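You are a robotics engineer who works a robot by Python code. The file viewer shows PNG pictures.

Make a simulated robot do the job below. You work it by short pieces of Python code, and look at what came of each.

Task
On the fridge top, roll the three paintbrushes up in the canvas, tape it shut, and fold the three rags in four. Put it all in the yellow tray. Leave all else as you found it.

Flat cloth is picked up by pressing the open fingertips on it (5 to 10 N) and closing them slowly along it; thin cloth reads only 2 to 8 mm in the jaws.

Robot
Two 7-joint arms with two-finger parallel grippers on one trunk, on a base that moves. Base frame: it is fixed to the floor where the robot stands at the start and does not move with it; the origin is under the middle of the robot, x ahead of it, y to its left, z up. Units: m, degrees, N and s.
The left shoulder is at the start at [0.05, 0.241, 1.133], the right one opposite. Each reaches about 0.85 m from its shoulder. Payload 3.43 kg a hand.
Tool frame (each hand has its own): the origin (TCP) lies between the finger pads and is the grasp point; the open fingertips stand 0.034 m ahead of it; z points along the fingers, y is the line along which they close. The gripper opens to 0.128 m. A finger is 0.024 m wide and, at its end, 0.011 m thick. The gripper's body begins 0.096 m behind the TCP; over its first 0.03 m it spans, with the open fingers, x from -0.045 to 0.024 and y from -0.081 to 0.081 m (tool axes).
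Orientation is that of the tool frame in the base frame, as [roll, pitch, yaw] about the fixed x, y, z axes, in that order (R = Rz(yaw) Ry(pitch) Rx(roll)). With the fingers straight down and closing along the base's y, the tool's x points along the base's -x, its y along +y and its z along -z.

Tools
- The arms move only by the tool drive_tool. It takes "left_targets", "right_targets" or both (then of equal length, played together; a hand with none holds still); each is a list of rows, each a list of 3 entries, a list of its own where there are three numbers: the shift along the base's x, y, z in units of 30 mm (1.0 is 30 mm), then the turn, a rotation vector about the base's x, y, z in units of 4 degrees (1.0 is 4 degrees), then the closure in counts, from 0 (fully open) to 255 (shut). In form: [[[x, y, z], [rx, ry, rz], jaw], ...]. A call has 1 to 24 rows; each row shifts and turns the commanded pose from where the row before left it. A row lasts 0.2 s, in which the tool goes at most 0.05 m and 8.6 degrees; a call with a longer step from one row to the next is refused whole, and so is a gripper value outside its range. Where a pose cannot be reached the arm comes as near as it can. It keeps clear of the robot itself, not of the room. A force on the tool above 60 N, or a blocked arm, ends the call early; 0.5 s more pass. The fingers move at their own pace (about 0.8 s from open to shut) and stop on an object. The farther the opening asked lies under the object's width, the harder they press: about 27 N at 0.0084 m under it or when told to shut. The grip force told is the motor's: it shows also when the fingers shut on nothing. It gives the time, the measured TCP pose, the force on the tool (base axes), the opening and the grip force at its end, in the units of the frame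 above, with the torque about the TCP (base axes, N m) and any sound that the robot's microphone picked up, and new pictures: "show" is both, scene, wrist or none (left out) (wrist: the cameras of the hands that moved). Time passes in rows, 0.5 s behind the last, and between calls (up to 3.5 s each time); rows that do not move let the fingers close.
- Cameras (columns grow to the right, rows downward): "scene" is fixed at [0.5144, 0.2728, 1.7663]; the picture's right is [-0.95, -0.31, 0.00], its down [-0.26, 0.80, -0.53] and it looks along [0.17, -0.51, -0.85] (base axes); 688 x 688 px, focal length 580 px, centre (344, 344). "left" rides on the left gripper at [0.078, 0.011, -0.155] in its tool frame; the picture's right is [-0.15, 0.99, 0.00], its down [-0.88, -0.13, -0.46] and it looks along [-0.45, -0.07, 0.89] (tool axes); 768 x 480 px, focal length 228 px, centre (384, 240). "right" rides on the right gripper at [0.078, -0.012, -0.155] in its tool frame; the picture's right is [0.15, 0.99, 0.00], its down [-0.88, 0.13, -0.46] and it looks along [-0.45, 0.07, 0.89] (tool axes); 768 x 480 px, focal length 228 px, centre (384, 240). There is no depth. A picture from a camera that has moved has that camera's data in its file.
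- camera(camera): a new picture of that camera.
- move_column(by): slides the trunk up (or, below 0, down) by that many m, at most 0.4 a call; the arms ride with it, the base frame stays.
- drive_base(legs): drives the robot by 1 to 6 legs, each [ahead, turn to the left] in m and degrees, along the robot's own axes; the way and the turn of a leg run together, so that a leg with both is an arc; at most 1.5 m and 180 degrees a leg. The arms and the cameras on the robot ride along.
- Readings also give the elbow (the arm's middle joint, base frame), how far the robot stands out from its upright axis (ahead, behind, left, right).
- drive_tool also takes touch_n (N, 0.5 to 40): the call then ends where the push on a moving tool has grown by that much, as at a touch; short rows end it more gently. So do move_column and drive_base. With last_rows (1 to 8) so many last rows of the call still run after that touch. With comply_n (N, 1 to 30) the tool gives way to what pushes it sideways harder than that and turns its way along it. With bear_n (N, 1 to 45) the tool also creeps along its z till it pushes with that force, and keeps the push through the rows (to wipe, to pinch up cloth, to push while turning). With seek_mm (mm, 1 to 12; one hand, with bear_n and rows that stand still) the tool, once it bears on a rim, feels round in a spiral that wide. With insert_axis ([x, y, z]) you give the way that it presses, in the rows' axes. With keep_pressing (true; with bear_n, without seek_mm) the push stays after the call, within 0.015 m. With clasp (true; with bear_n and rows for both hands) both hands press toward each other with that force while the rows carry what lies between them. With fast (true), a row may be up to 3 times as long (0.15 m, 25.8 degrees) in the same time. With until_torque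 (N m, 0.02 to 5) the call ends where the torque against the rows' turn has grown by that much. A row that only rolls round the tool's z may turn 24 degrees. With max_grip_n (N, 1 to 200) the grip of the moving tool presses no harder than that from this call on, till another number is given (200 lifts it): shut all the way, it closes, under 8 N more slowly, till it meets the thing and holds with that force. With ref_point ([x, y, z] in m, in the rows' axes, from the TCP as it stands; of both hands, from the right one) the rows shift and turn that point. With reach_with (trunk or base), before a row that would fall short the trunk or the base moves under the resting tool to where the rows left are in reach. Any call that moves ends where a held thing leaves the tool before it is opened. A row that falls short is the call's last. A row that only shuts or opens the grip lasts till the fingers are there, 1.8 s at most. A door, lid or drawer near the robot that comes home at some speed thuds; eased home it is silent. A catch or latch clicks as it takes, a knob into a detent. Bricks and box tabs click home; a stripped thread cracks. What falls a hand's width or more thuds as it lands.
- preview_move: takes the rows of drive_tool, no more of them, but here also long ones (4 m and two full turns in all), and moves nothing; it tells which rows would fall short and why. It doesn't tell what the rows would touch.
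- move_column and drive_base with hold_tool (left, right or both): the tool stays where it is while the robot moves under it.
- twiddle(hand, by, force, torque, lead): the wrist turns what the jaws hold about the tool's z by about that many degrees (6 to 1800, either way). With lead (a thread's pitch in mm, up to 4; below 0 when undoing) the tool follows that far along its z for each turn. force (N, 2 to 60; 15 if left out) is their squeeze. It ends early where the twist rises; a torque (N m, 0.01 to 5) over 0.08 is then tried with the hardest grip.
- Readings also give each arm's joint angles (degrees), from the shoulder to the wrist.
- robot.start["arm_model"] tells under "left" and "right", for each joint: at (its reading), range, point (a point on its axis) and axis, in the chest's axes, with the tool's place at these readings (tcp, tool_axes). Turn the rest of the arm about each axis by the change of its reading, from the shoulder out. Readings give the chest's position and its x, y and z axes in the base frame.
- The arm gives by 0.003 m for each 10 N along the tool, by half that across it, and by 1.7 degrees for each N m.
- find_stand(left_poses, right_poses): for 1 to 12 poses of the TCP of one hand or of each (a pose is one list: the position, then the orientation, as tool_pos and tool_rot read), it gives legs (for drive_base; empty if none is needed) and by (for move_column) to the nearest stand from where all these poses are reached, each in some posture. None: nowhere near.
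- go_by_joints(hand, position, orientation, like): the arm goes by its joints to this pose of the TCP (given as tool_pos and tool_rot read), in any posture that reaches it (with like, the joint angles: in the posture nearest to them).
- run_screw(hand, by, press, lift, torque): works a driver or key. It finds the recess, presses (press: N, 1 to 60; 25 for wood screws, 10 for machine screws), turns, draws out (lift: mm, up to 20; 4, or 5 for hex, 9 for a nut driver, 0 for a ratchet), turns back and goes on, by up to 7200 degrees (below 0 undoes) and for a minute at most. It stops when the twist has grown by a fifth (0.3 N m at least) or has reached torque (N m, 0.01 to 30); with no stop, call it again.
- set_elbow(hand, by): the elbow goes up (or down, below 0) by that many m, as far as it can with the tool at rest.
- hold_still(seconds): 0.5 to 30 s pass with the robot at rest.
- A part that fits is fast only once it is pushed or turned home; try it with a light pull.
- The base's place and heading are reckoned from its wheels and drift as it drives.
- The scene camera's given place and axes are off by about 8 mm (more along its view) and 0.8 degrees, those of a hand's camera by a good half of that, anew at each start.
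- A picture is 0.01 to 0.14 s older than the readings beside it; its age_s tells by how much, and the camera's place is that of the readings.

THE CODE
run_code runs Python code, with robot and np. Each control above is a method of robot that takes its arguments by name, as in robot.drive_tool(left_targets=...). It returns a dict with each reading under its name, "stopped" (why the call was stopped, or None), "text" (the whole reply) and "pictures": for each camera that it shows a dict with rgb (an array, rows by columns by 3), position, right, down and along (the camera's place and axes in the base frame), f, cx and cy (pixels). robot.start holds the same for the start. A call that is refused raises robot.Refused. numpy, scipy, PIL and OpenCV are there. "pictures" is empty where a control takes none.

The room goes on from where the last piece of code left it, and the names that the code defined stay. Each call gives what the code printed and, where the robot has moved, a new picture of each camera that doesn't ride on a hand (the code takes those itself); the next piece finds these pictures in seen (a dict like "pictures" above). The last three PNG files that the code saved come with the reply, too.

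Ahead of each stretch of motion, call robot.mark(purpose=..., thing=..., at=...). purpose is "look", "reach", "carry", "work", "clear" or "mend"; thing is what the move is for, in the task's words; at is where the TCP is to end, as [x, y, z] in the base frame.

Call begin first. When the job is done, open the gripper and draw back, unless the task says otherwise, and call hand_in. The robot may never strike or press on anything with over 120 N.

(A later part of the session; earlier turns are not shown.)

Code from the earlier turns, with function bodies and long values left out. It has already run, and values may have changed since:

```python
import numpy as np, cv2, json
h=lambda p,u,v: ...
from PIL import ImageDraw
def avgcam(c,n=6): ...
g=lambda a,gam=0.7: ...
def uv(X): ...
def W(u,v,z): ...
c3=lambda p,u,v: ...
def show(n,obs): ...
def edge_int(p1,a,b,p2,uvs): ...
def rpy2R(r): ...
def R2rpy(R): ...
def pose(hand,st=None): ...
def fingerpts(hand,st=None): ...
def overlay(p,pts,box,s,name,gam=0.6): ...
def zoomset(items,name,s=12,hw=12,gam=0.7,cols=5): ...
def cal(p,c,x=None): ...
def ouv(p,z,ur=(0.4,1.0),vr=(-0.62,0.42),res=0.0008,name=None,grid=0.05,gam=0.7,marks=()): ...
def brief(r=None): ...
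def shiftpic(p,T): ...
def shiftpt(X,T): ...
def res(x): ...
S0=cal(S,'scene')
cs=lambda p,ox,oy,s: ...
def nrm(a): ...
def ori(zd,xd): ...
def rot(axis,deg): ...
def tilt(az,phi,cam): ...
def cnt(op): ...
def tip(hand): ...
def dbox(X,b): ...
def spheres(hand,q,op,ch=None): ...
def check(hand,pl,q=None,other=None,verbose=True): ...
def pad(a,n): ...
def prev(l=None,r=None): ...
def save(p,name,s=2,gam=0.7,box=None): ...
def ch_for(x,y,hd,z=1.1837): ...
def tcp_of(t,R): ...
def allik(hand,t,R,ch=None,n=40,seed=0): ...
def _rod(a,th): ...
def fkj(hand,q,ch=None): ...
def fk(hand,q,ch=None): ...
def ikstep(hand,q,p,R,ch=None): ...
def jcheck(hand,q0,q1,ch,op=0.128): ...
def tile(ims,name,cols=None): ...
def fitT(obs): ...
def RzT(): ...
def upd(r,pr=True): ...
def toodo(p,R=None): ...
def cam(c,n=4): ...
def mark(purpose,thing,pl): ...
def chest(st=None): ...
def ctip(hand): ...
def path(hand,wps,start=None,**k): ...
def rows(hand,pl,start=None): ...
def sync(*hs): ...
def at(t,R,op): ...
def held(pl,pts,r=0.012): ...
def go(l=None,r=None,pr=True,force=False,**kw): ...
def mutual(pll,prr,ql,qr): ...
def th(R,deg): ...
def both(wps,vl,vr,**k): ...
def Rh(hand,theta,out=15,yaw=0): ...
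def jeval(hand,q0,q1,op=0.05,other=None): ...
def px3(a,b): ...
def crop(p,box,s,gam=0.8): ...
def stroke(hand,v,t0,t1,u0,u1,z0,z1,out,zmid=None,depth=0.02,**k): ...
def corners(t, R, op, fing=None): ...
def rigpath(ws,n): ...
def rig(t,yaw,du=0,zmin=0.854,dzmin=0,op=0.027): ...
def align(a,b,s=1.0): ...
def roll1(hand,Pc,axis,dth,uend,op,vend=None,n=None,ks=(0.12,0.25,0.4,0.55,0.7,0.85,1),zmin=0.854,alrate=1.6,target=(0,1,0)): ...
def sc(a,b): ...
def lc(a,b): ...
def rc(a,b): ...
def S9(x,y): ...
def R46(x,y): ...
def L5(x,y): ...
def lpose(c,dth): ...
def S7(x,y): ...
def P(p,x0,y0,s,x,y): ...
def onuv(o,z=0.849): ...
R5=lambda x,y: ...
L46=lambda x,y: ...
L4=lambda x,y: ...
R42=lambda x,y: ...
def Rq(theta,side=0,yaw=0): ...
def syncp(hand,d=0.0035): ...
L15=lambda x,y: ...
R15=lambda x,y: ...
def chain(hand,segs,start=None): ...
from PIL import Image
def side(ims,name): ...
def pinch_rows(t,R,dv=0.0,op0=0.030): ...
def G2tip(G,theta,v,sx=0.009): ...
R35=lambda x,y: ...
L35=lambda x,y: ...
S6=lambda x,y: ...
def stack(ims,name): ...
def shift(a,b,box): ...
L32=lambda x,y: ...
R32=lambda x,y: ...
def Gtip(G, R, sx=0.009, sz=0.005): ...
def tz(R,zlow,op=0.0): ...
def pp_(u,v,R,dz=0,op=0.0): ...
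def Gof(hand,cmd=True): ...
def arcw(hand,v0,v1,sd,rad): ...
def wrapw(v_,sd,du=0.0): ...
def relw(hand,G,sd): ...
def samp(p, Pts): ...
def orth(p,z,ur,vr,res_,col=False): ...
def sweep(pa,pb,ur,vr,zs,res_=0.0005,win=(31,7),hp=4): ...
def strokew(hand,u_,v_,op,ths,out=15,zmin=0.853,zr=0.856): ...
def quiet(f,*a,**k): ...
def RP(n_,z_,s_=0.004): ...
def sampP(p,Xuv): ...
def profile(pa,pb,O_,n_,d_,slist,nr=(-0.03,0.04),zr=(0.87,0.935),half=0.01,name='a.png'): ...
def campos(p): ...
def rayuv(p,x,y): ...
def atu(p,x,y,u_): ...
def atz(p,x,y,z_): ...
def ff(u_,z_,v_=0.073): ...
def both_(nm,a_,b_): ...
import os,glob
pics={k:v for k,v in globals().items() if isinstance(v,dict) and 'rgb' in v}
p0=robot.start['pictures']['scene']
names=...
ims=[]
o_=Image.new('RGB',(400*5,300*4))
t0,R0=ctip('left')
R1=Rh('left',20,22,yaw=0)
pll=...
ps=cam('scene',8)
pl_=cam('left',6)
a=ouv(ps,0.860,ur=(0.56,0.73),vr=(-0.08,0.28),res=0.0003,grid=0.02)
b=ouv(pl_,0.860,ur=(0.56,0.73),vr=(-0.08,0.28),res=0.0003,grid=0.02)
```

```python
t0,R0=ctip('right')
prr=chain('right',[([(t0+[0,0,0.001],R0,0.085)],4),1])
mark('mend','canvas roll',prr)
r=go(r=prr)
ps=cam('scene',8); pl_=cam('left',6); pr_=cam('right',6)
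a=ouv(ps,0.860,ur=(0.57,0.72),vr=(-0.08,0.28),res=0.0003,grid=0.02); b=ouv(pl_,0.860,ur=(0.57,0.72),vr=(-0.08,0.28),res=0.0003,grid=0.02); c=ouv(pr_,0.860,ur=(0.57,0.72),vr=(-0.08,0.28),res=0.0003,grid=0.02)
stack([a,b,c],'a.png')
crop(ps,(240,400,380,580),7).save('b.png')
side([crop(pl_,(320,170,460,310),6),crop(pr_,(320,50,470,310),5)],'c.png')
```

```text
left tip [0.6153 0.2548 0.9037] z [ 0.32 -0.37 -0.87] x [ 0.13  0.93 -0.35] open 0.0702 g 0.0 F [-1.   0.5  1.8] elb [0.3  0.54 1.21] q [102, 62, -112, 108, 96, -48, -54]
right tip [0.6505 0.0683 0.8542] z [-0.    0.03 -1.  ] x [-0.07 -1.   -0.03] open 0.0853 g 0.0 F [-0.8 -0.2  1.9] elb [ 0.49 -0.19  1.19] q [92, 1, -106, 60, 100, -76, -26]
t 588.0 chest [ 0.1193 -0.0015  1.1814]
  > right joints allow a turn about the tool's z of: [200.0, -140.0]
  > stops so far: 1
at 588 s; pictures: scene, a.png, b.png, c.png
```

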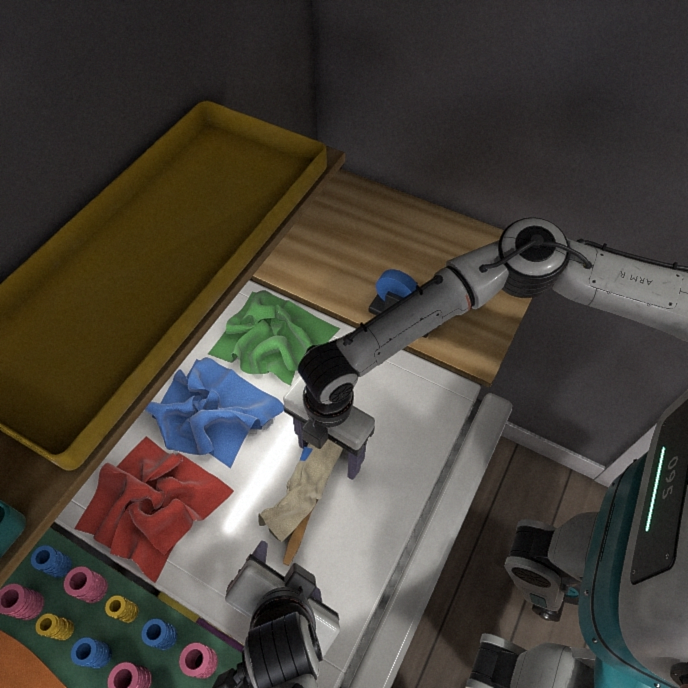

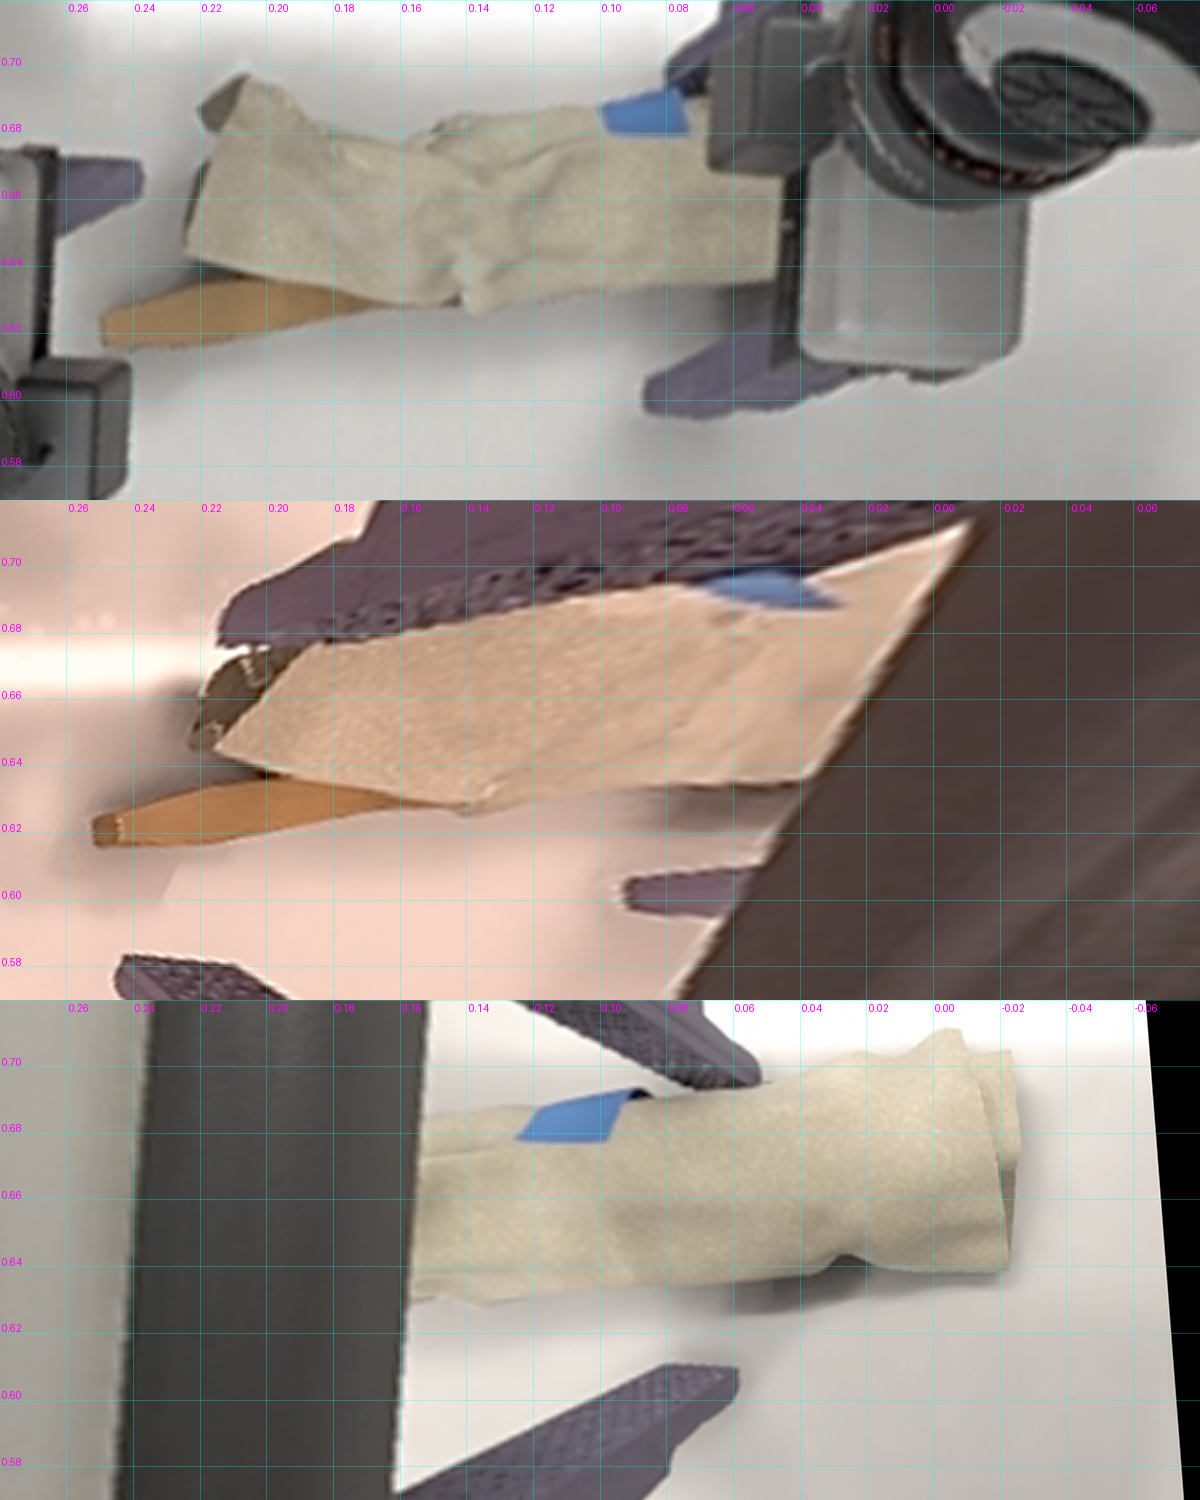

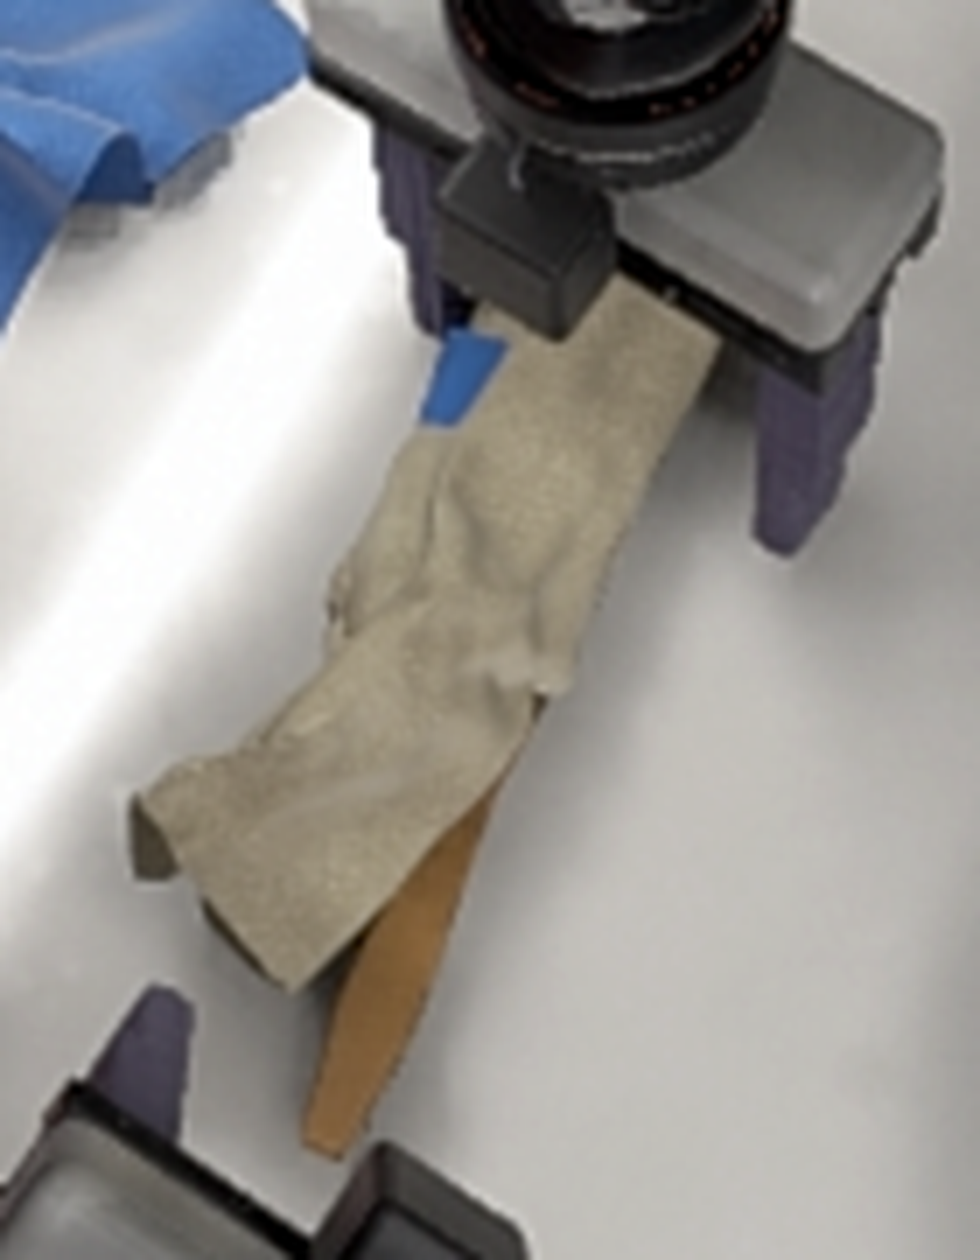

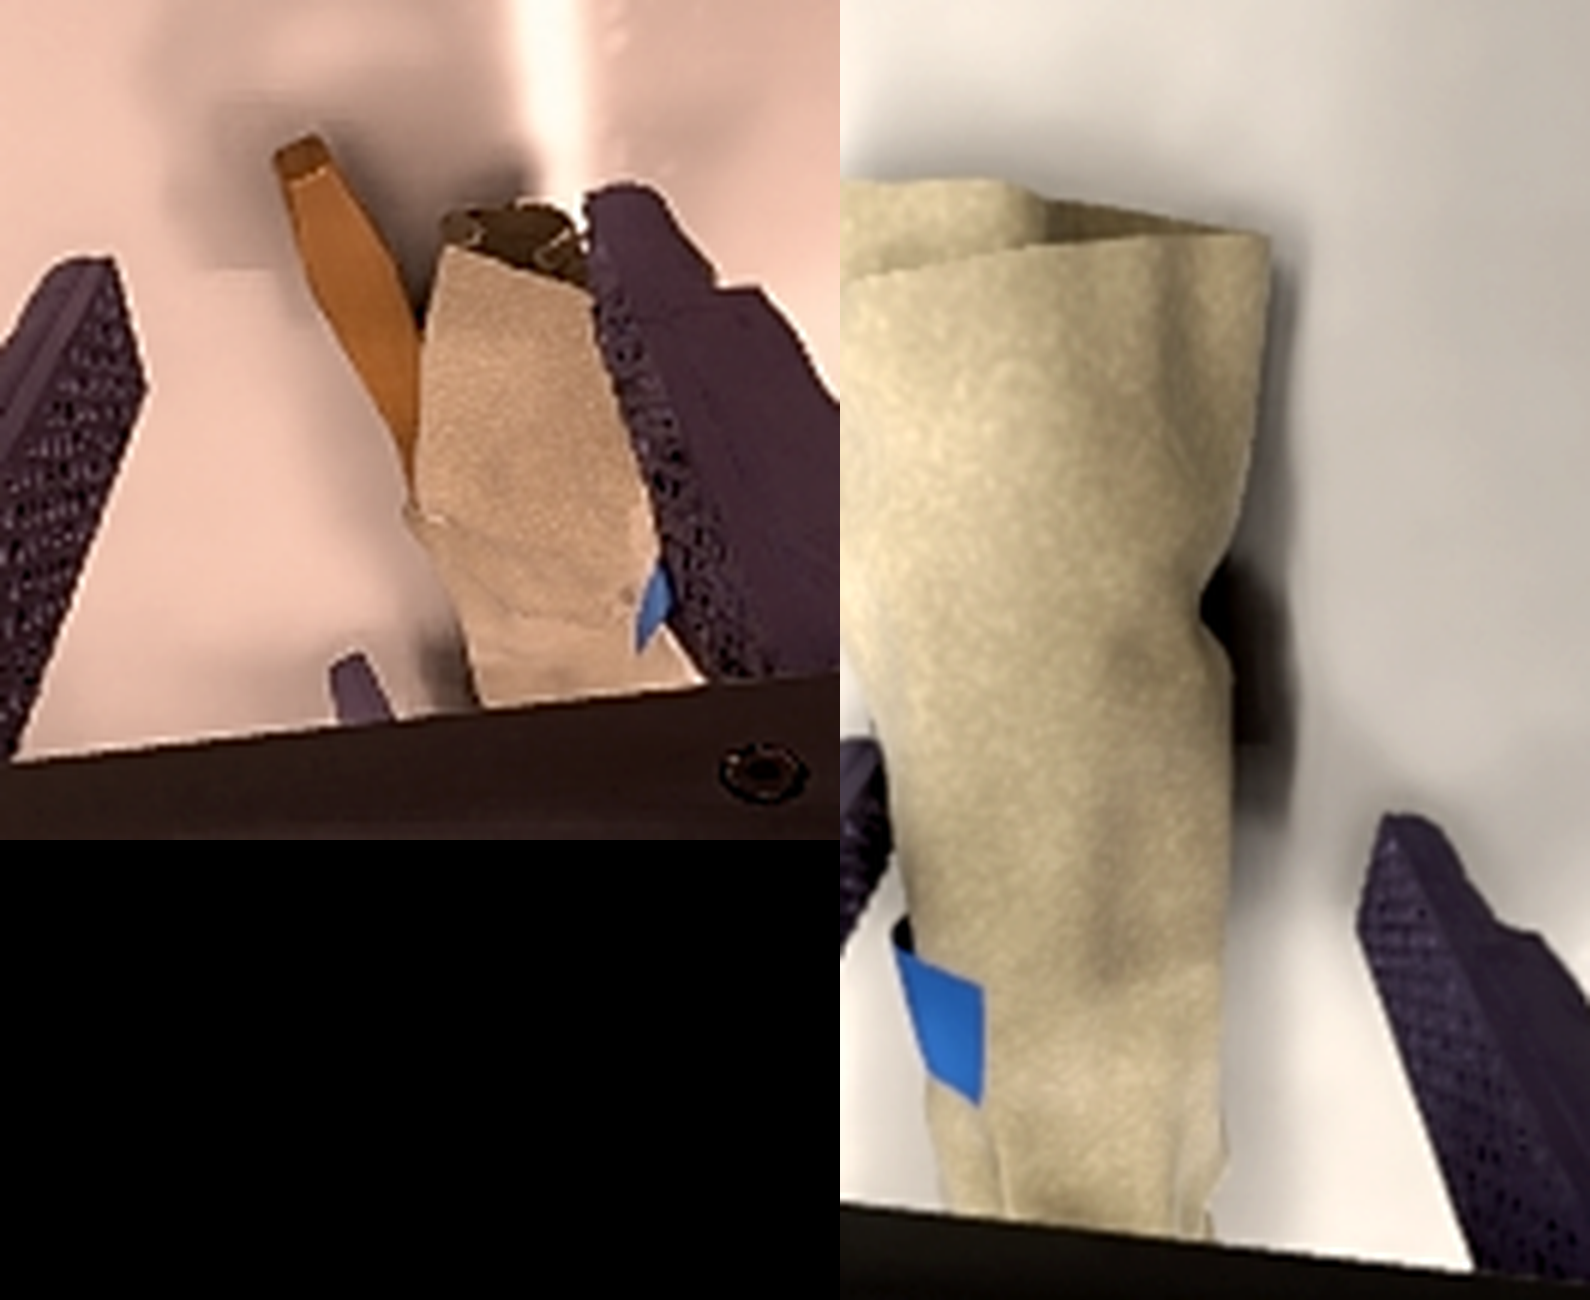

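```python
Rp=Rh('left',4,4,yaw=8)
ax=np.array([0.15,-1,0]); ax/=np.linalg.norm(ax)
e0=np.array([0.6195,0.251,0.0]); zt=tz(Rp,0.8522,0.0); print(zt)
def pusht(s): return e0+ax*(s-0.012)+[0,0,zt]
pll=chain('left',[([(pusht(-0.018)+[0,0,0.02],Rp,0.0),(pusht(-0.012),Rp,0.0)],9),([(pusht(0.025),Rp,0.0)],8),1])
ql=check('left',pll); 
mark('mend','paintbrush',pll)
ps0,pl0,pr0=ps,pl_,pr_
r=go(l=pll,touch_n=7)
print(r['stopped'])
def look3(zz=0.860,ur=(0.57,0.72),vr=(-0.10,0.28)):
    global ps,pl_,pr_
    ps=cam('scene',6); pl_=cam('left',5); pr_=cam('right',5)
    stack([ouv(x,zz,ur=ur,vr=vr,res=0.0003,grid=0.02) for x in (ps,pl_,pr_)],'a.png')
look3()
side([crop(pl_,(310,170,460,310),6),crop(pr_,(320,50,470,310),5)],'c.png')
```

```text
0.8538023598169457
left 18 rows err 0.0001 q_end [100, 38, -116, 92, 97, -65, -33] elb [0.4  0.45 1.22] wrist [0.6  0.25 1.12]
   near: {'roll': (0.031, 'fing', 16)}
left tip [0.622  0.2381 0.852 ] z [ 0.07 -0.05 -1.  ] x [-0.13  0.99 -0.06] open 0.0124 g 6.4 F [-0.5  1.4  0.5] elb [0.4  0.45 1.22] q [101, 37, -117, 92, 98, -65, -34]
right tip [0.6505 0.0683 0.8542] z [-0.    0.03 -1.  ] x [-0.07 -1.   -0.03] open 0.0853 g 0.0 F [-0.6 -0.2  1.9] elb [ 0.49 -0.19  1.18] q [92, 1, -106, 60, 100, -76, -26]
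t 592.8 chest [ 0.1193 -0.0015  1.1808]
  > left joints allow a turn about the tool's z of: [130.0, -210.0]
  > stops so far: 1
None
at 593 s; pictures: scene, a.png, c.png
```

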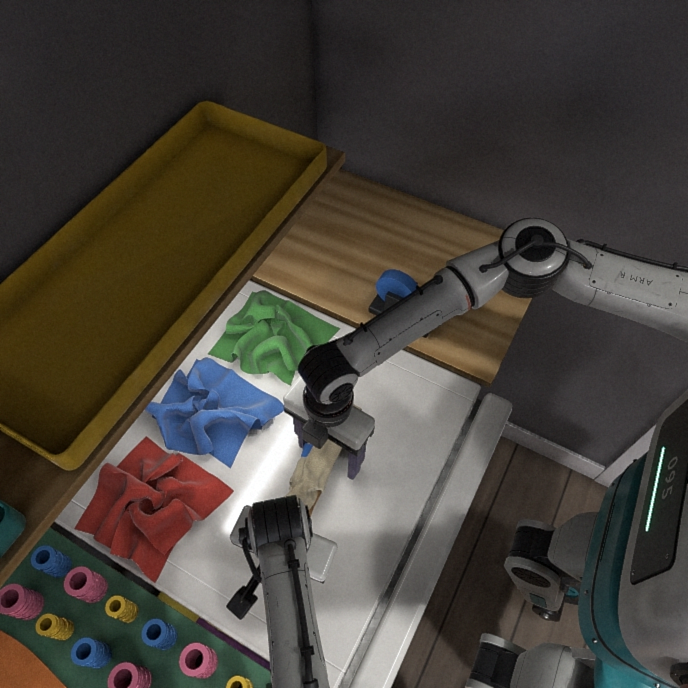

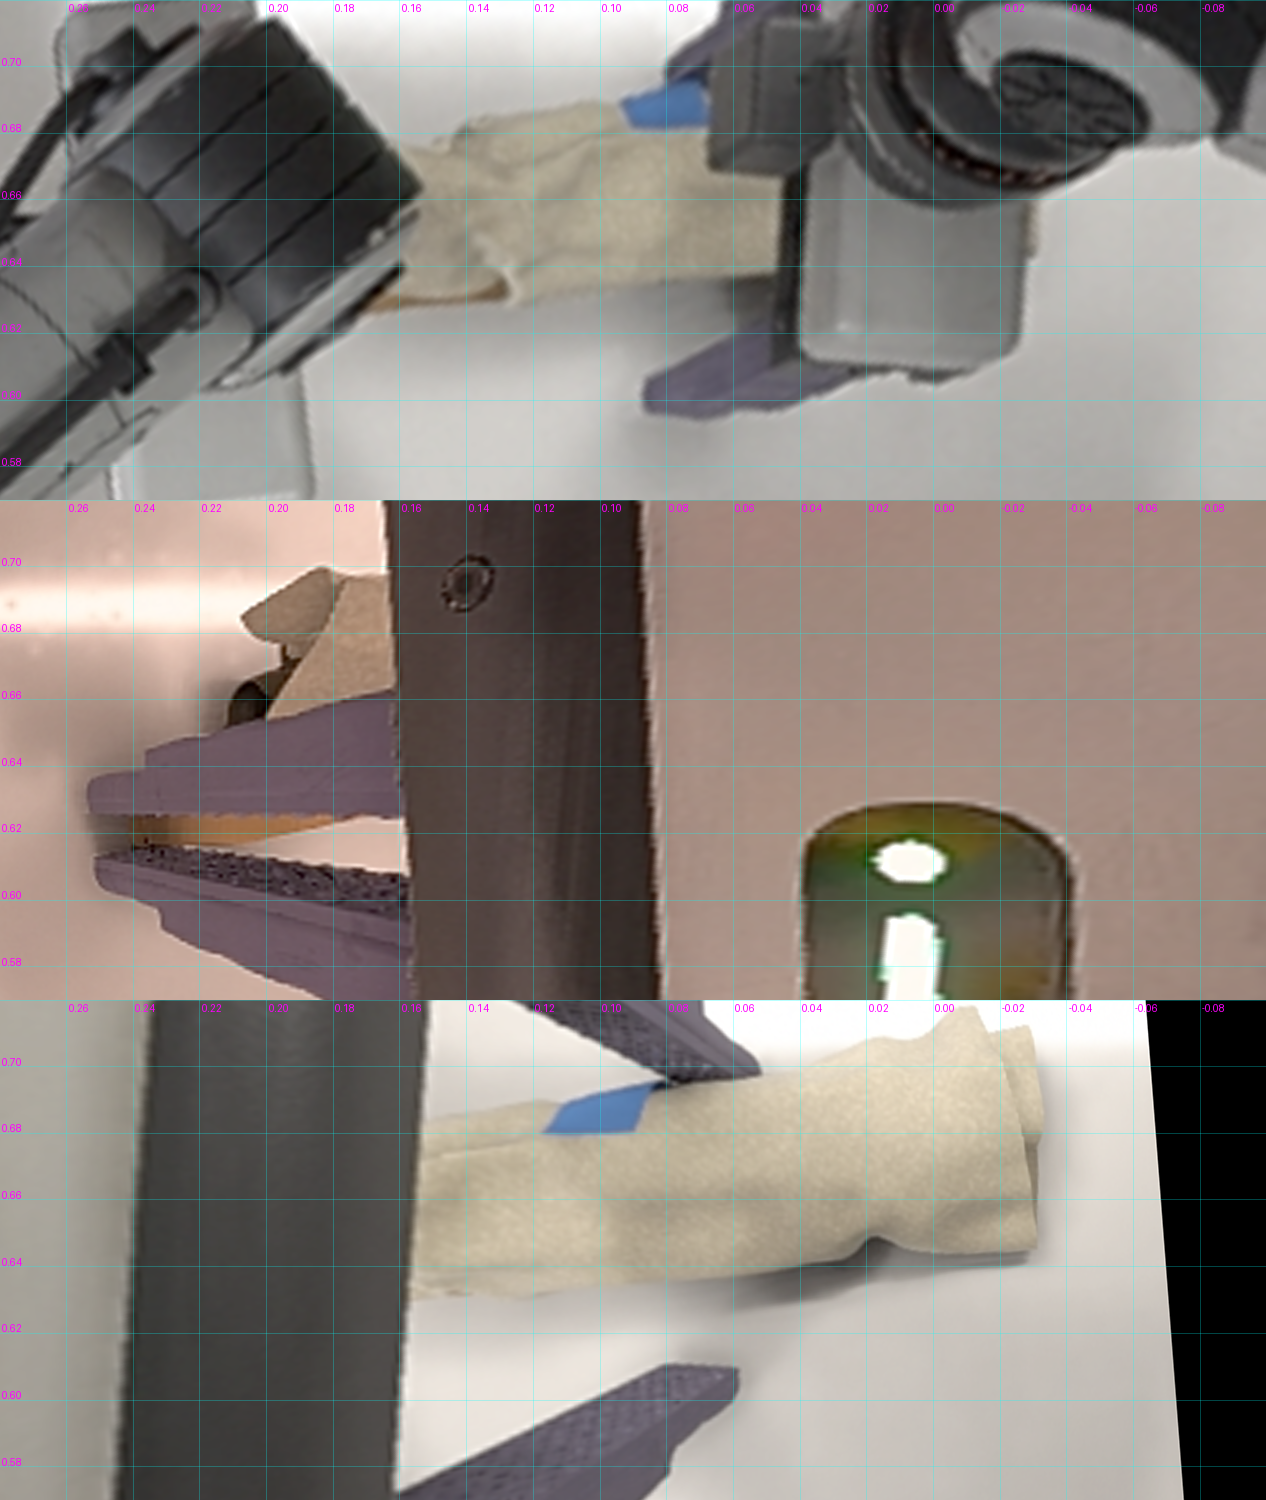

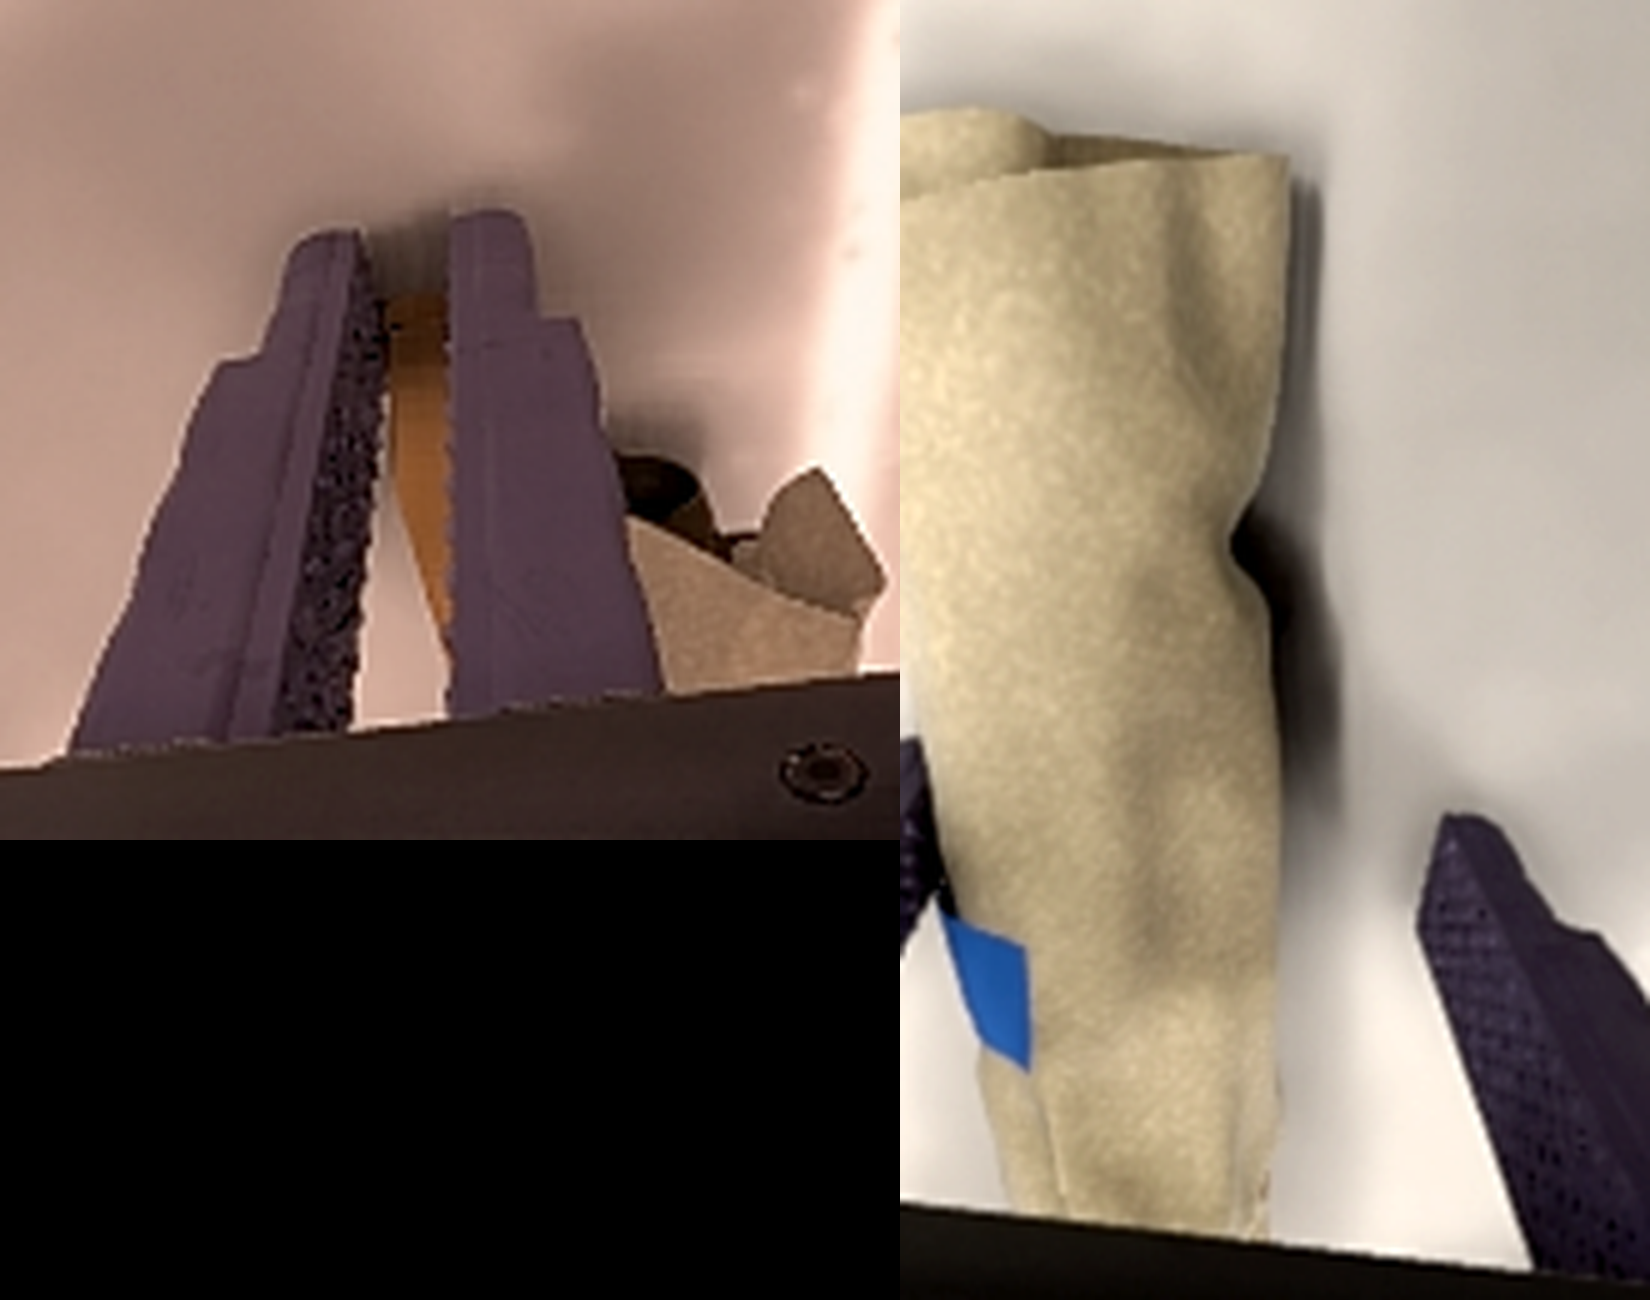

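```python
t0,R0=ctip('left')
t1=t0+ax*0.009+[0.0005,0,0.0012]
pll=chain('left',[([(t0+[0,0,0.001],R0,0.021)],2),1,([(t1,R0,0.021)],3),([(t1,R0,0.0)],2),8])
t0r,R0r=ctip('right'); Re=Rh('right',0,24,yaw=6)
prr=chain('right',[([(t0r+[0.004,0,0.0],R0r,0.105)],2),([(t0r+[0.008,-0.005,0.045],R0r,0.105),(np.array([0.676,-0.045,0.897]),Re,0.09)],12)])
ql=check('left',pll); qr=check('right',prr); mutual(pll,prr,ql,qr)
mark('mend','paintbrush',pll)
r=go(l=pll,r=prr,max_grip_n=200)
look3(ur=(0.58,0.73))
crop(pr_,(320,130,470,310),7).save('c.png'); crop(ps,(260,390,400,540),8).save('b.png')
```

```text
left 16 rows err 0.0 q_end [101, 36, -117, 92, 98, -65, -33] elb [0.4  0.45 1.22] wrist [0.6  0.25 1.12]
   near: {'roll': (0.028, 'fing', 5)}
right 14 rows err 0.0002 q_end [89, 32, -95, 74, 110, -70, -55] elb [ 0.46 -0.35  1.17] wrist [ 0.69 -0.15  1.14]
   near: {'rags': (0.033, 'fing', 1), 'roll': (0.027, 'fing', 1)}
   mutual (0.082, 'wrist', 'wrist', 0)
left tip [0.6237 0.2294 0.8535] z [ 0.07 -0.05 -1.  ] x [-0.13  0.99 -0.06] open 0.0145 g 27.2 F [-0.1  1.2  0.9] elb [0.4  0.44 1.22] q [101, 35, -116, 91, 98, -65, -33]
right tip [ 0.6758 -0.0454  0.8969] z [-0.04  0.4  -0.91] x [ 0.09 -0.91 -0.41] open 0.091 g 0.2 F [ 0.5 -0.1  2. ] elb [ 0.46 -0.35  1.17] q [89, 32, -95, 74, 110, -70, -55]
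t 596.4 chest [ 0.1192 -0.0014  1.1805]
  > left joints allow a turn about the tool's z of: [140.0, -210.0]
  > right joints allow a turn about the tool's z of: [250.0, -110.0]
  > stops so far: 1
at 596 s; pictures: scene, a.png, c.png, b.png
```

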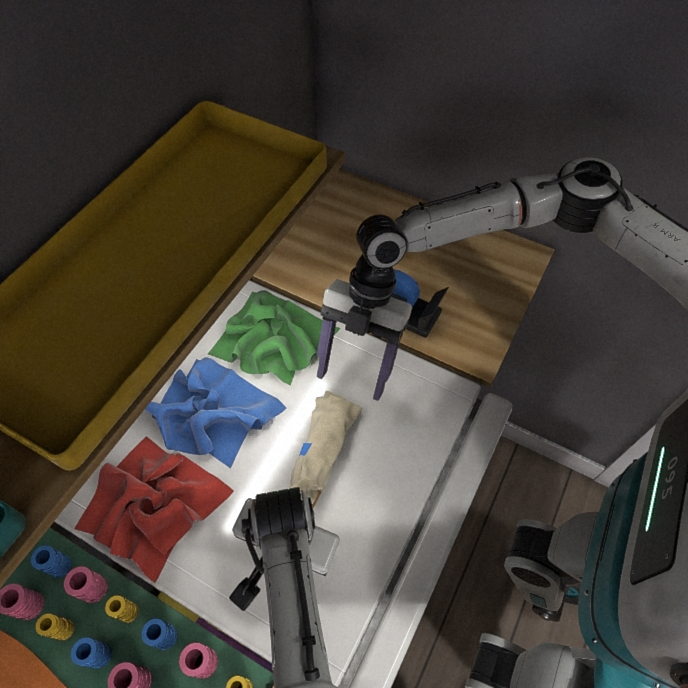

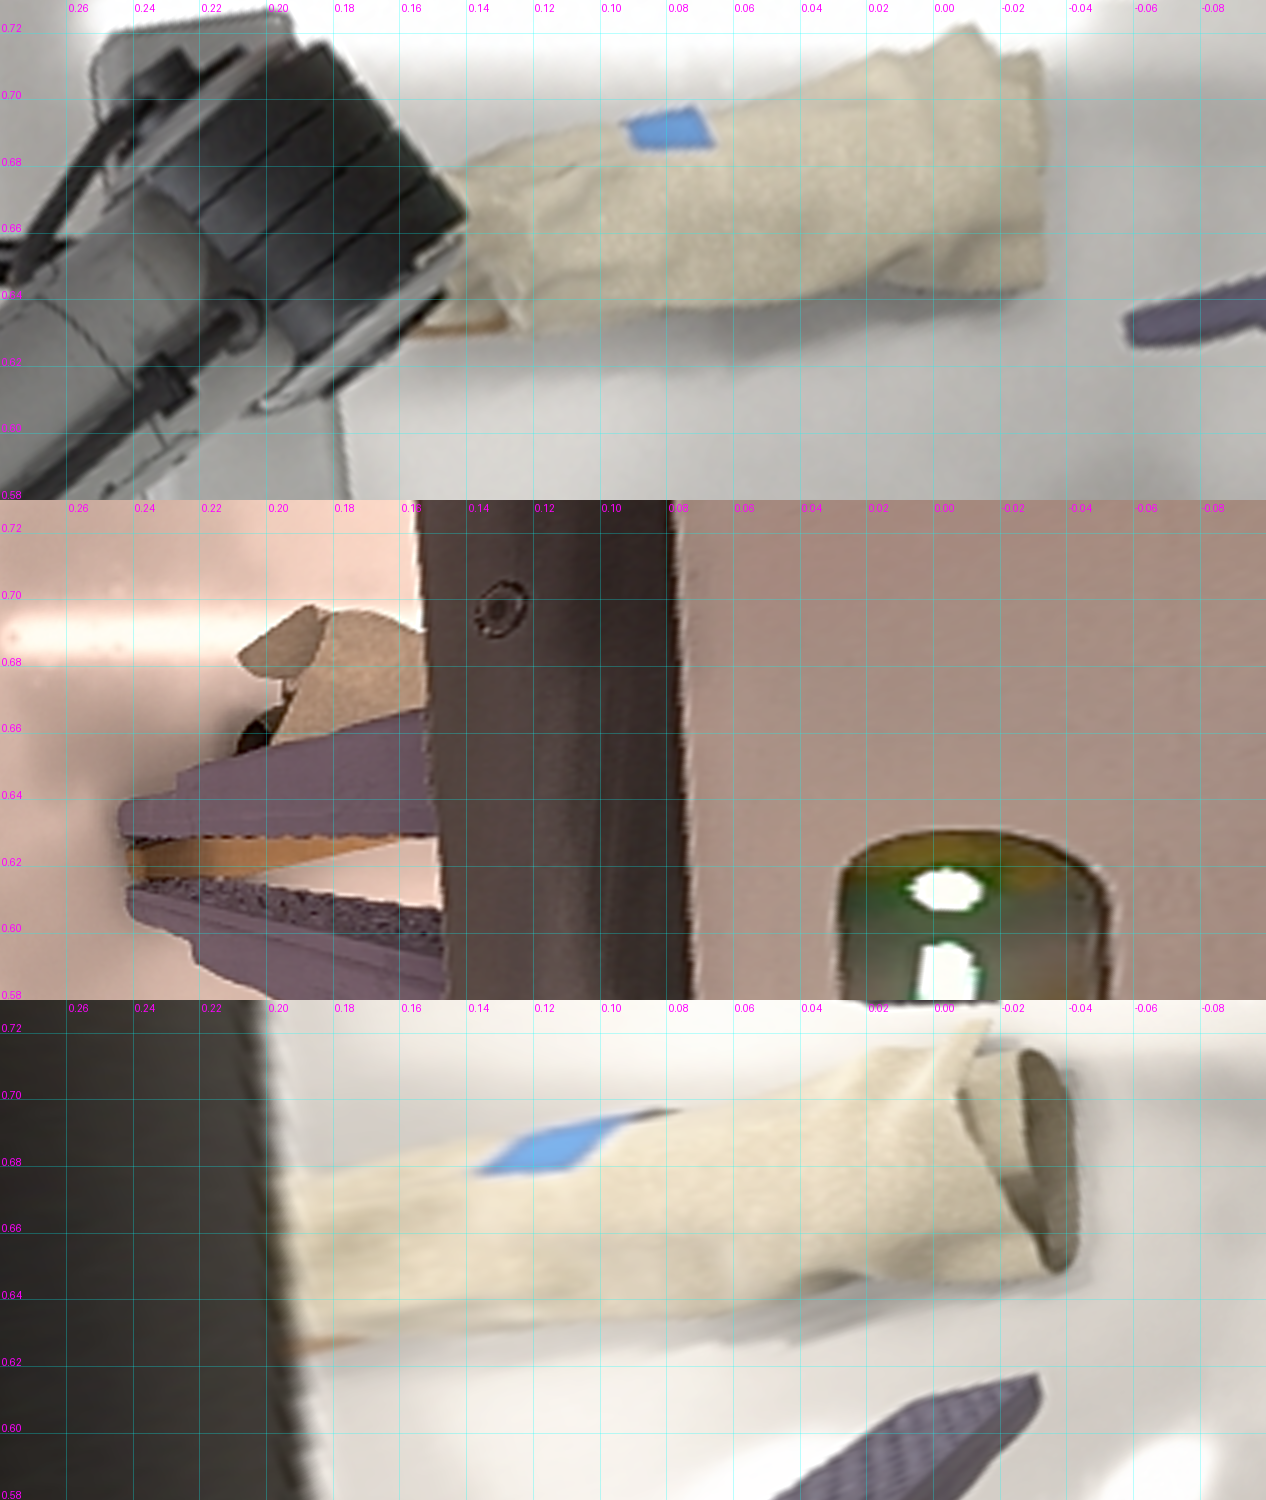

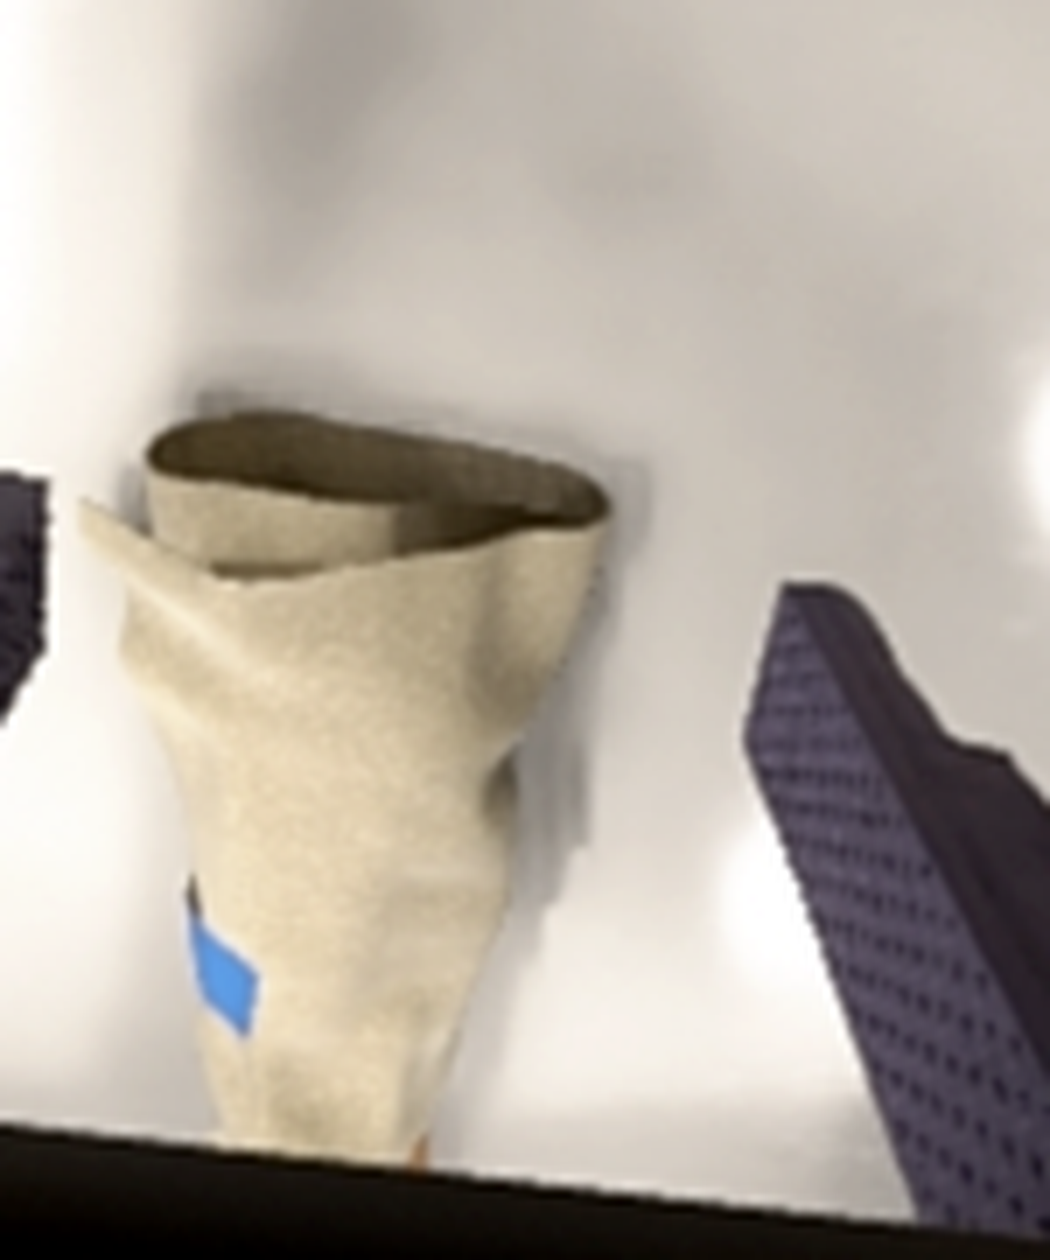

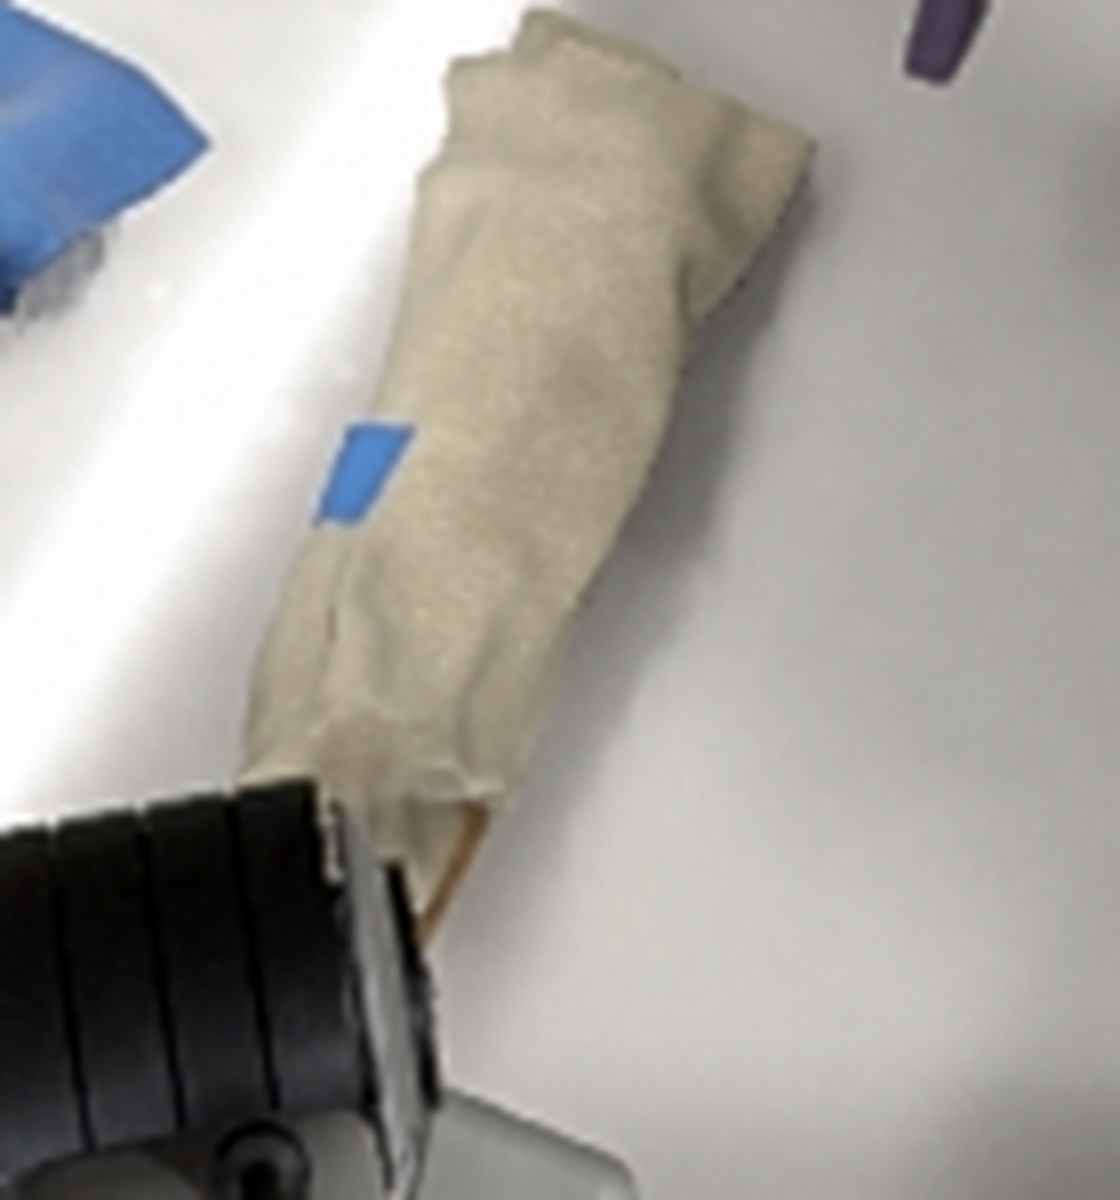

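```python
Re=Rh('right',0,8,yaw=6)
te=np.array([0.680,-0.026,tz(Re,0.8518,0.09)]); print(te)
prr=chain('right',[([(te+[0,-0.004,0.015],Re,0.094),(te,Re,0.092)],6),([(te+[-0.004,0,0],Re,0.0)],8),3])
qr=check('right',prr)
mark('mend','canvas roll',prr)
r=go(r=prr,max_grip_n=9)
look3(ur=(0.58,0.73))
crop(pr_,(320,130,470,310),7).save('c.png'); crop(ps,(260,390,400,540),8).save('b.png')
```

```text
[ 0.68       -0.026       0.85347008]
right 17 rows err 0.0002 q_end [91, 19, -103, 69, 101, -73, -45] elb [ 0.48 -0.28  1.18] wrist [ 0.68 -0.06  1.12]
   near: {'rags': (0.018, 'fing', 5), 'roll': (0.026, 'fing', 11)}
left tip [0.6237 0.2293 0.8536] z [ 0.07 -0.05 -1.  ] x [-0.13  0.99 -0.06] open 0.0144 g 26.5 F [-0.7  0.8  0.4] elb [0.4  0.44 1.22] q [101, 35, -116, 91, 98, -65, -33]
right tip [ 0.6757 -0.026   0.8537] z [-0.02  0.14 -0.99] x [ 0.11 -0.98 -0.14] open 0.0037 g 8.8 F [-0.  -0.5  3.2] elb [ 0.49 -0.28  1.18] q [91, 19, -103, 69, 101, -73, -45]
t 613.4 chest [ 0.1192 -0.0015  1.1807]
  > right joints allow a turn about the tool's z of: [220.0, -120.0]
  > stops so far: 1
at 613 s; pictures: scene, a.png, c.png, b.png
```

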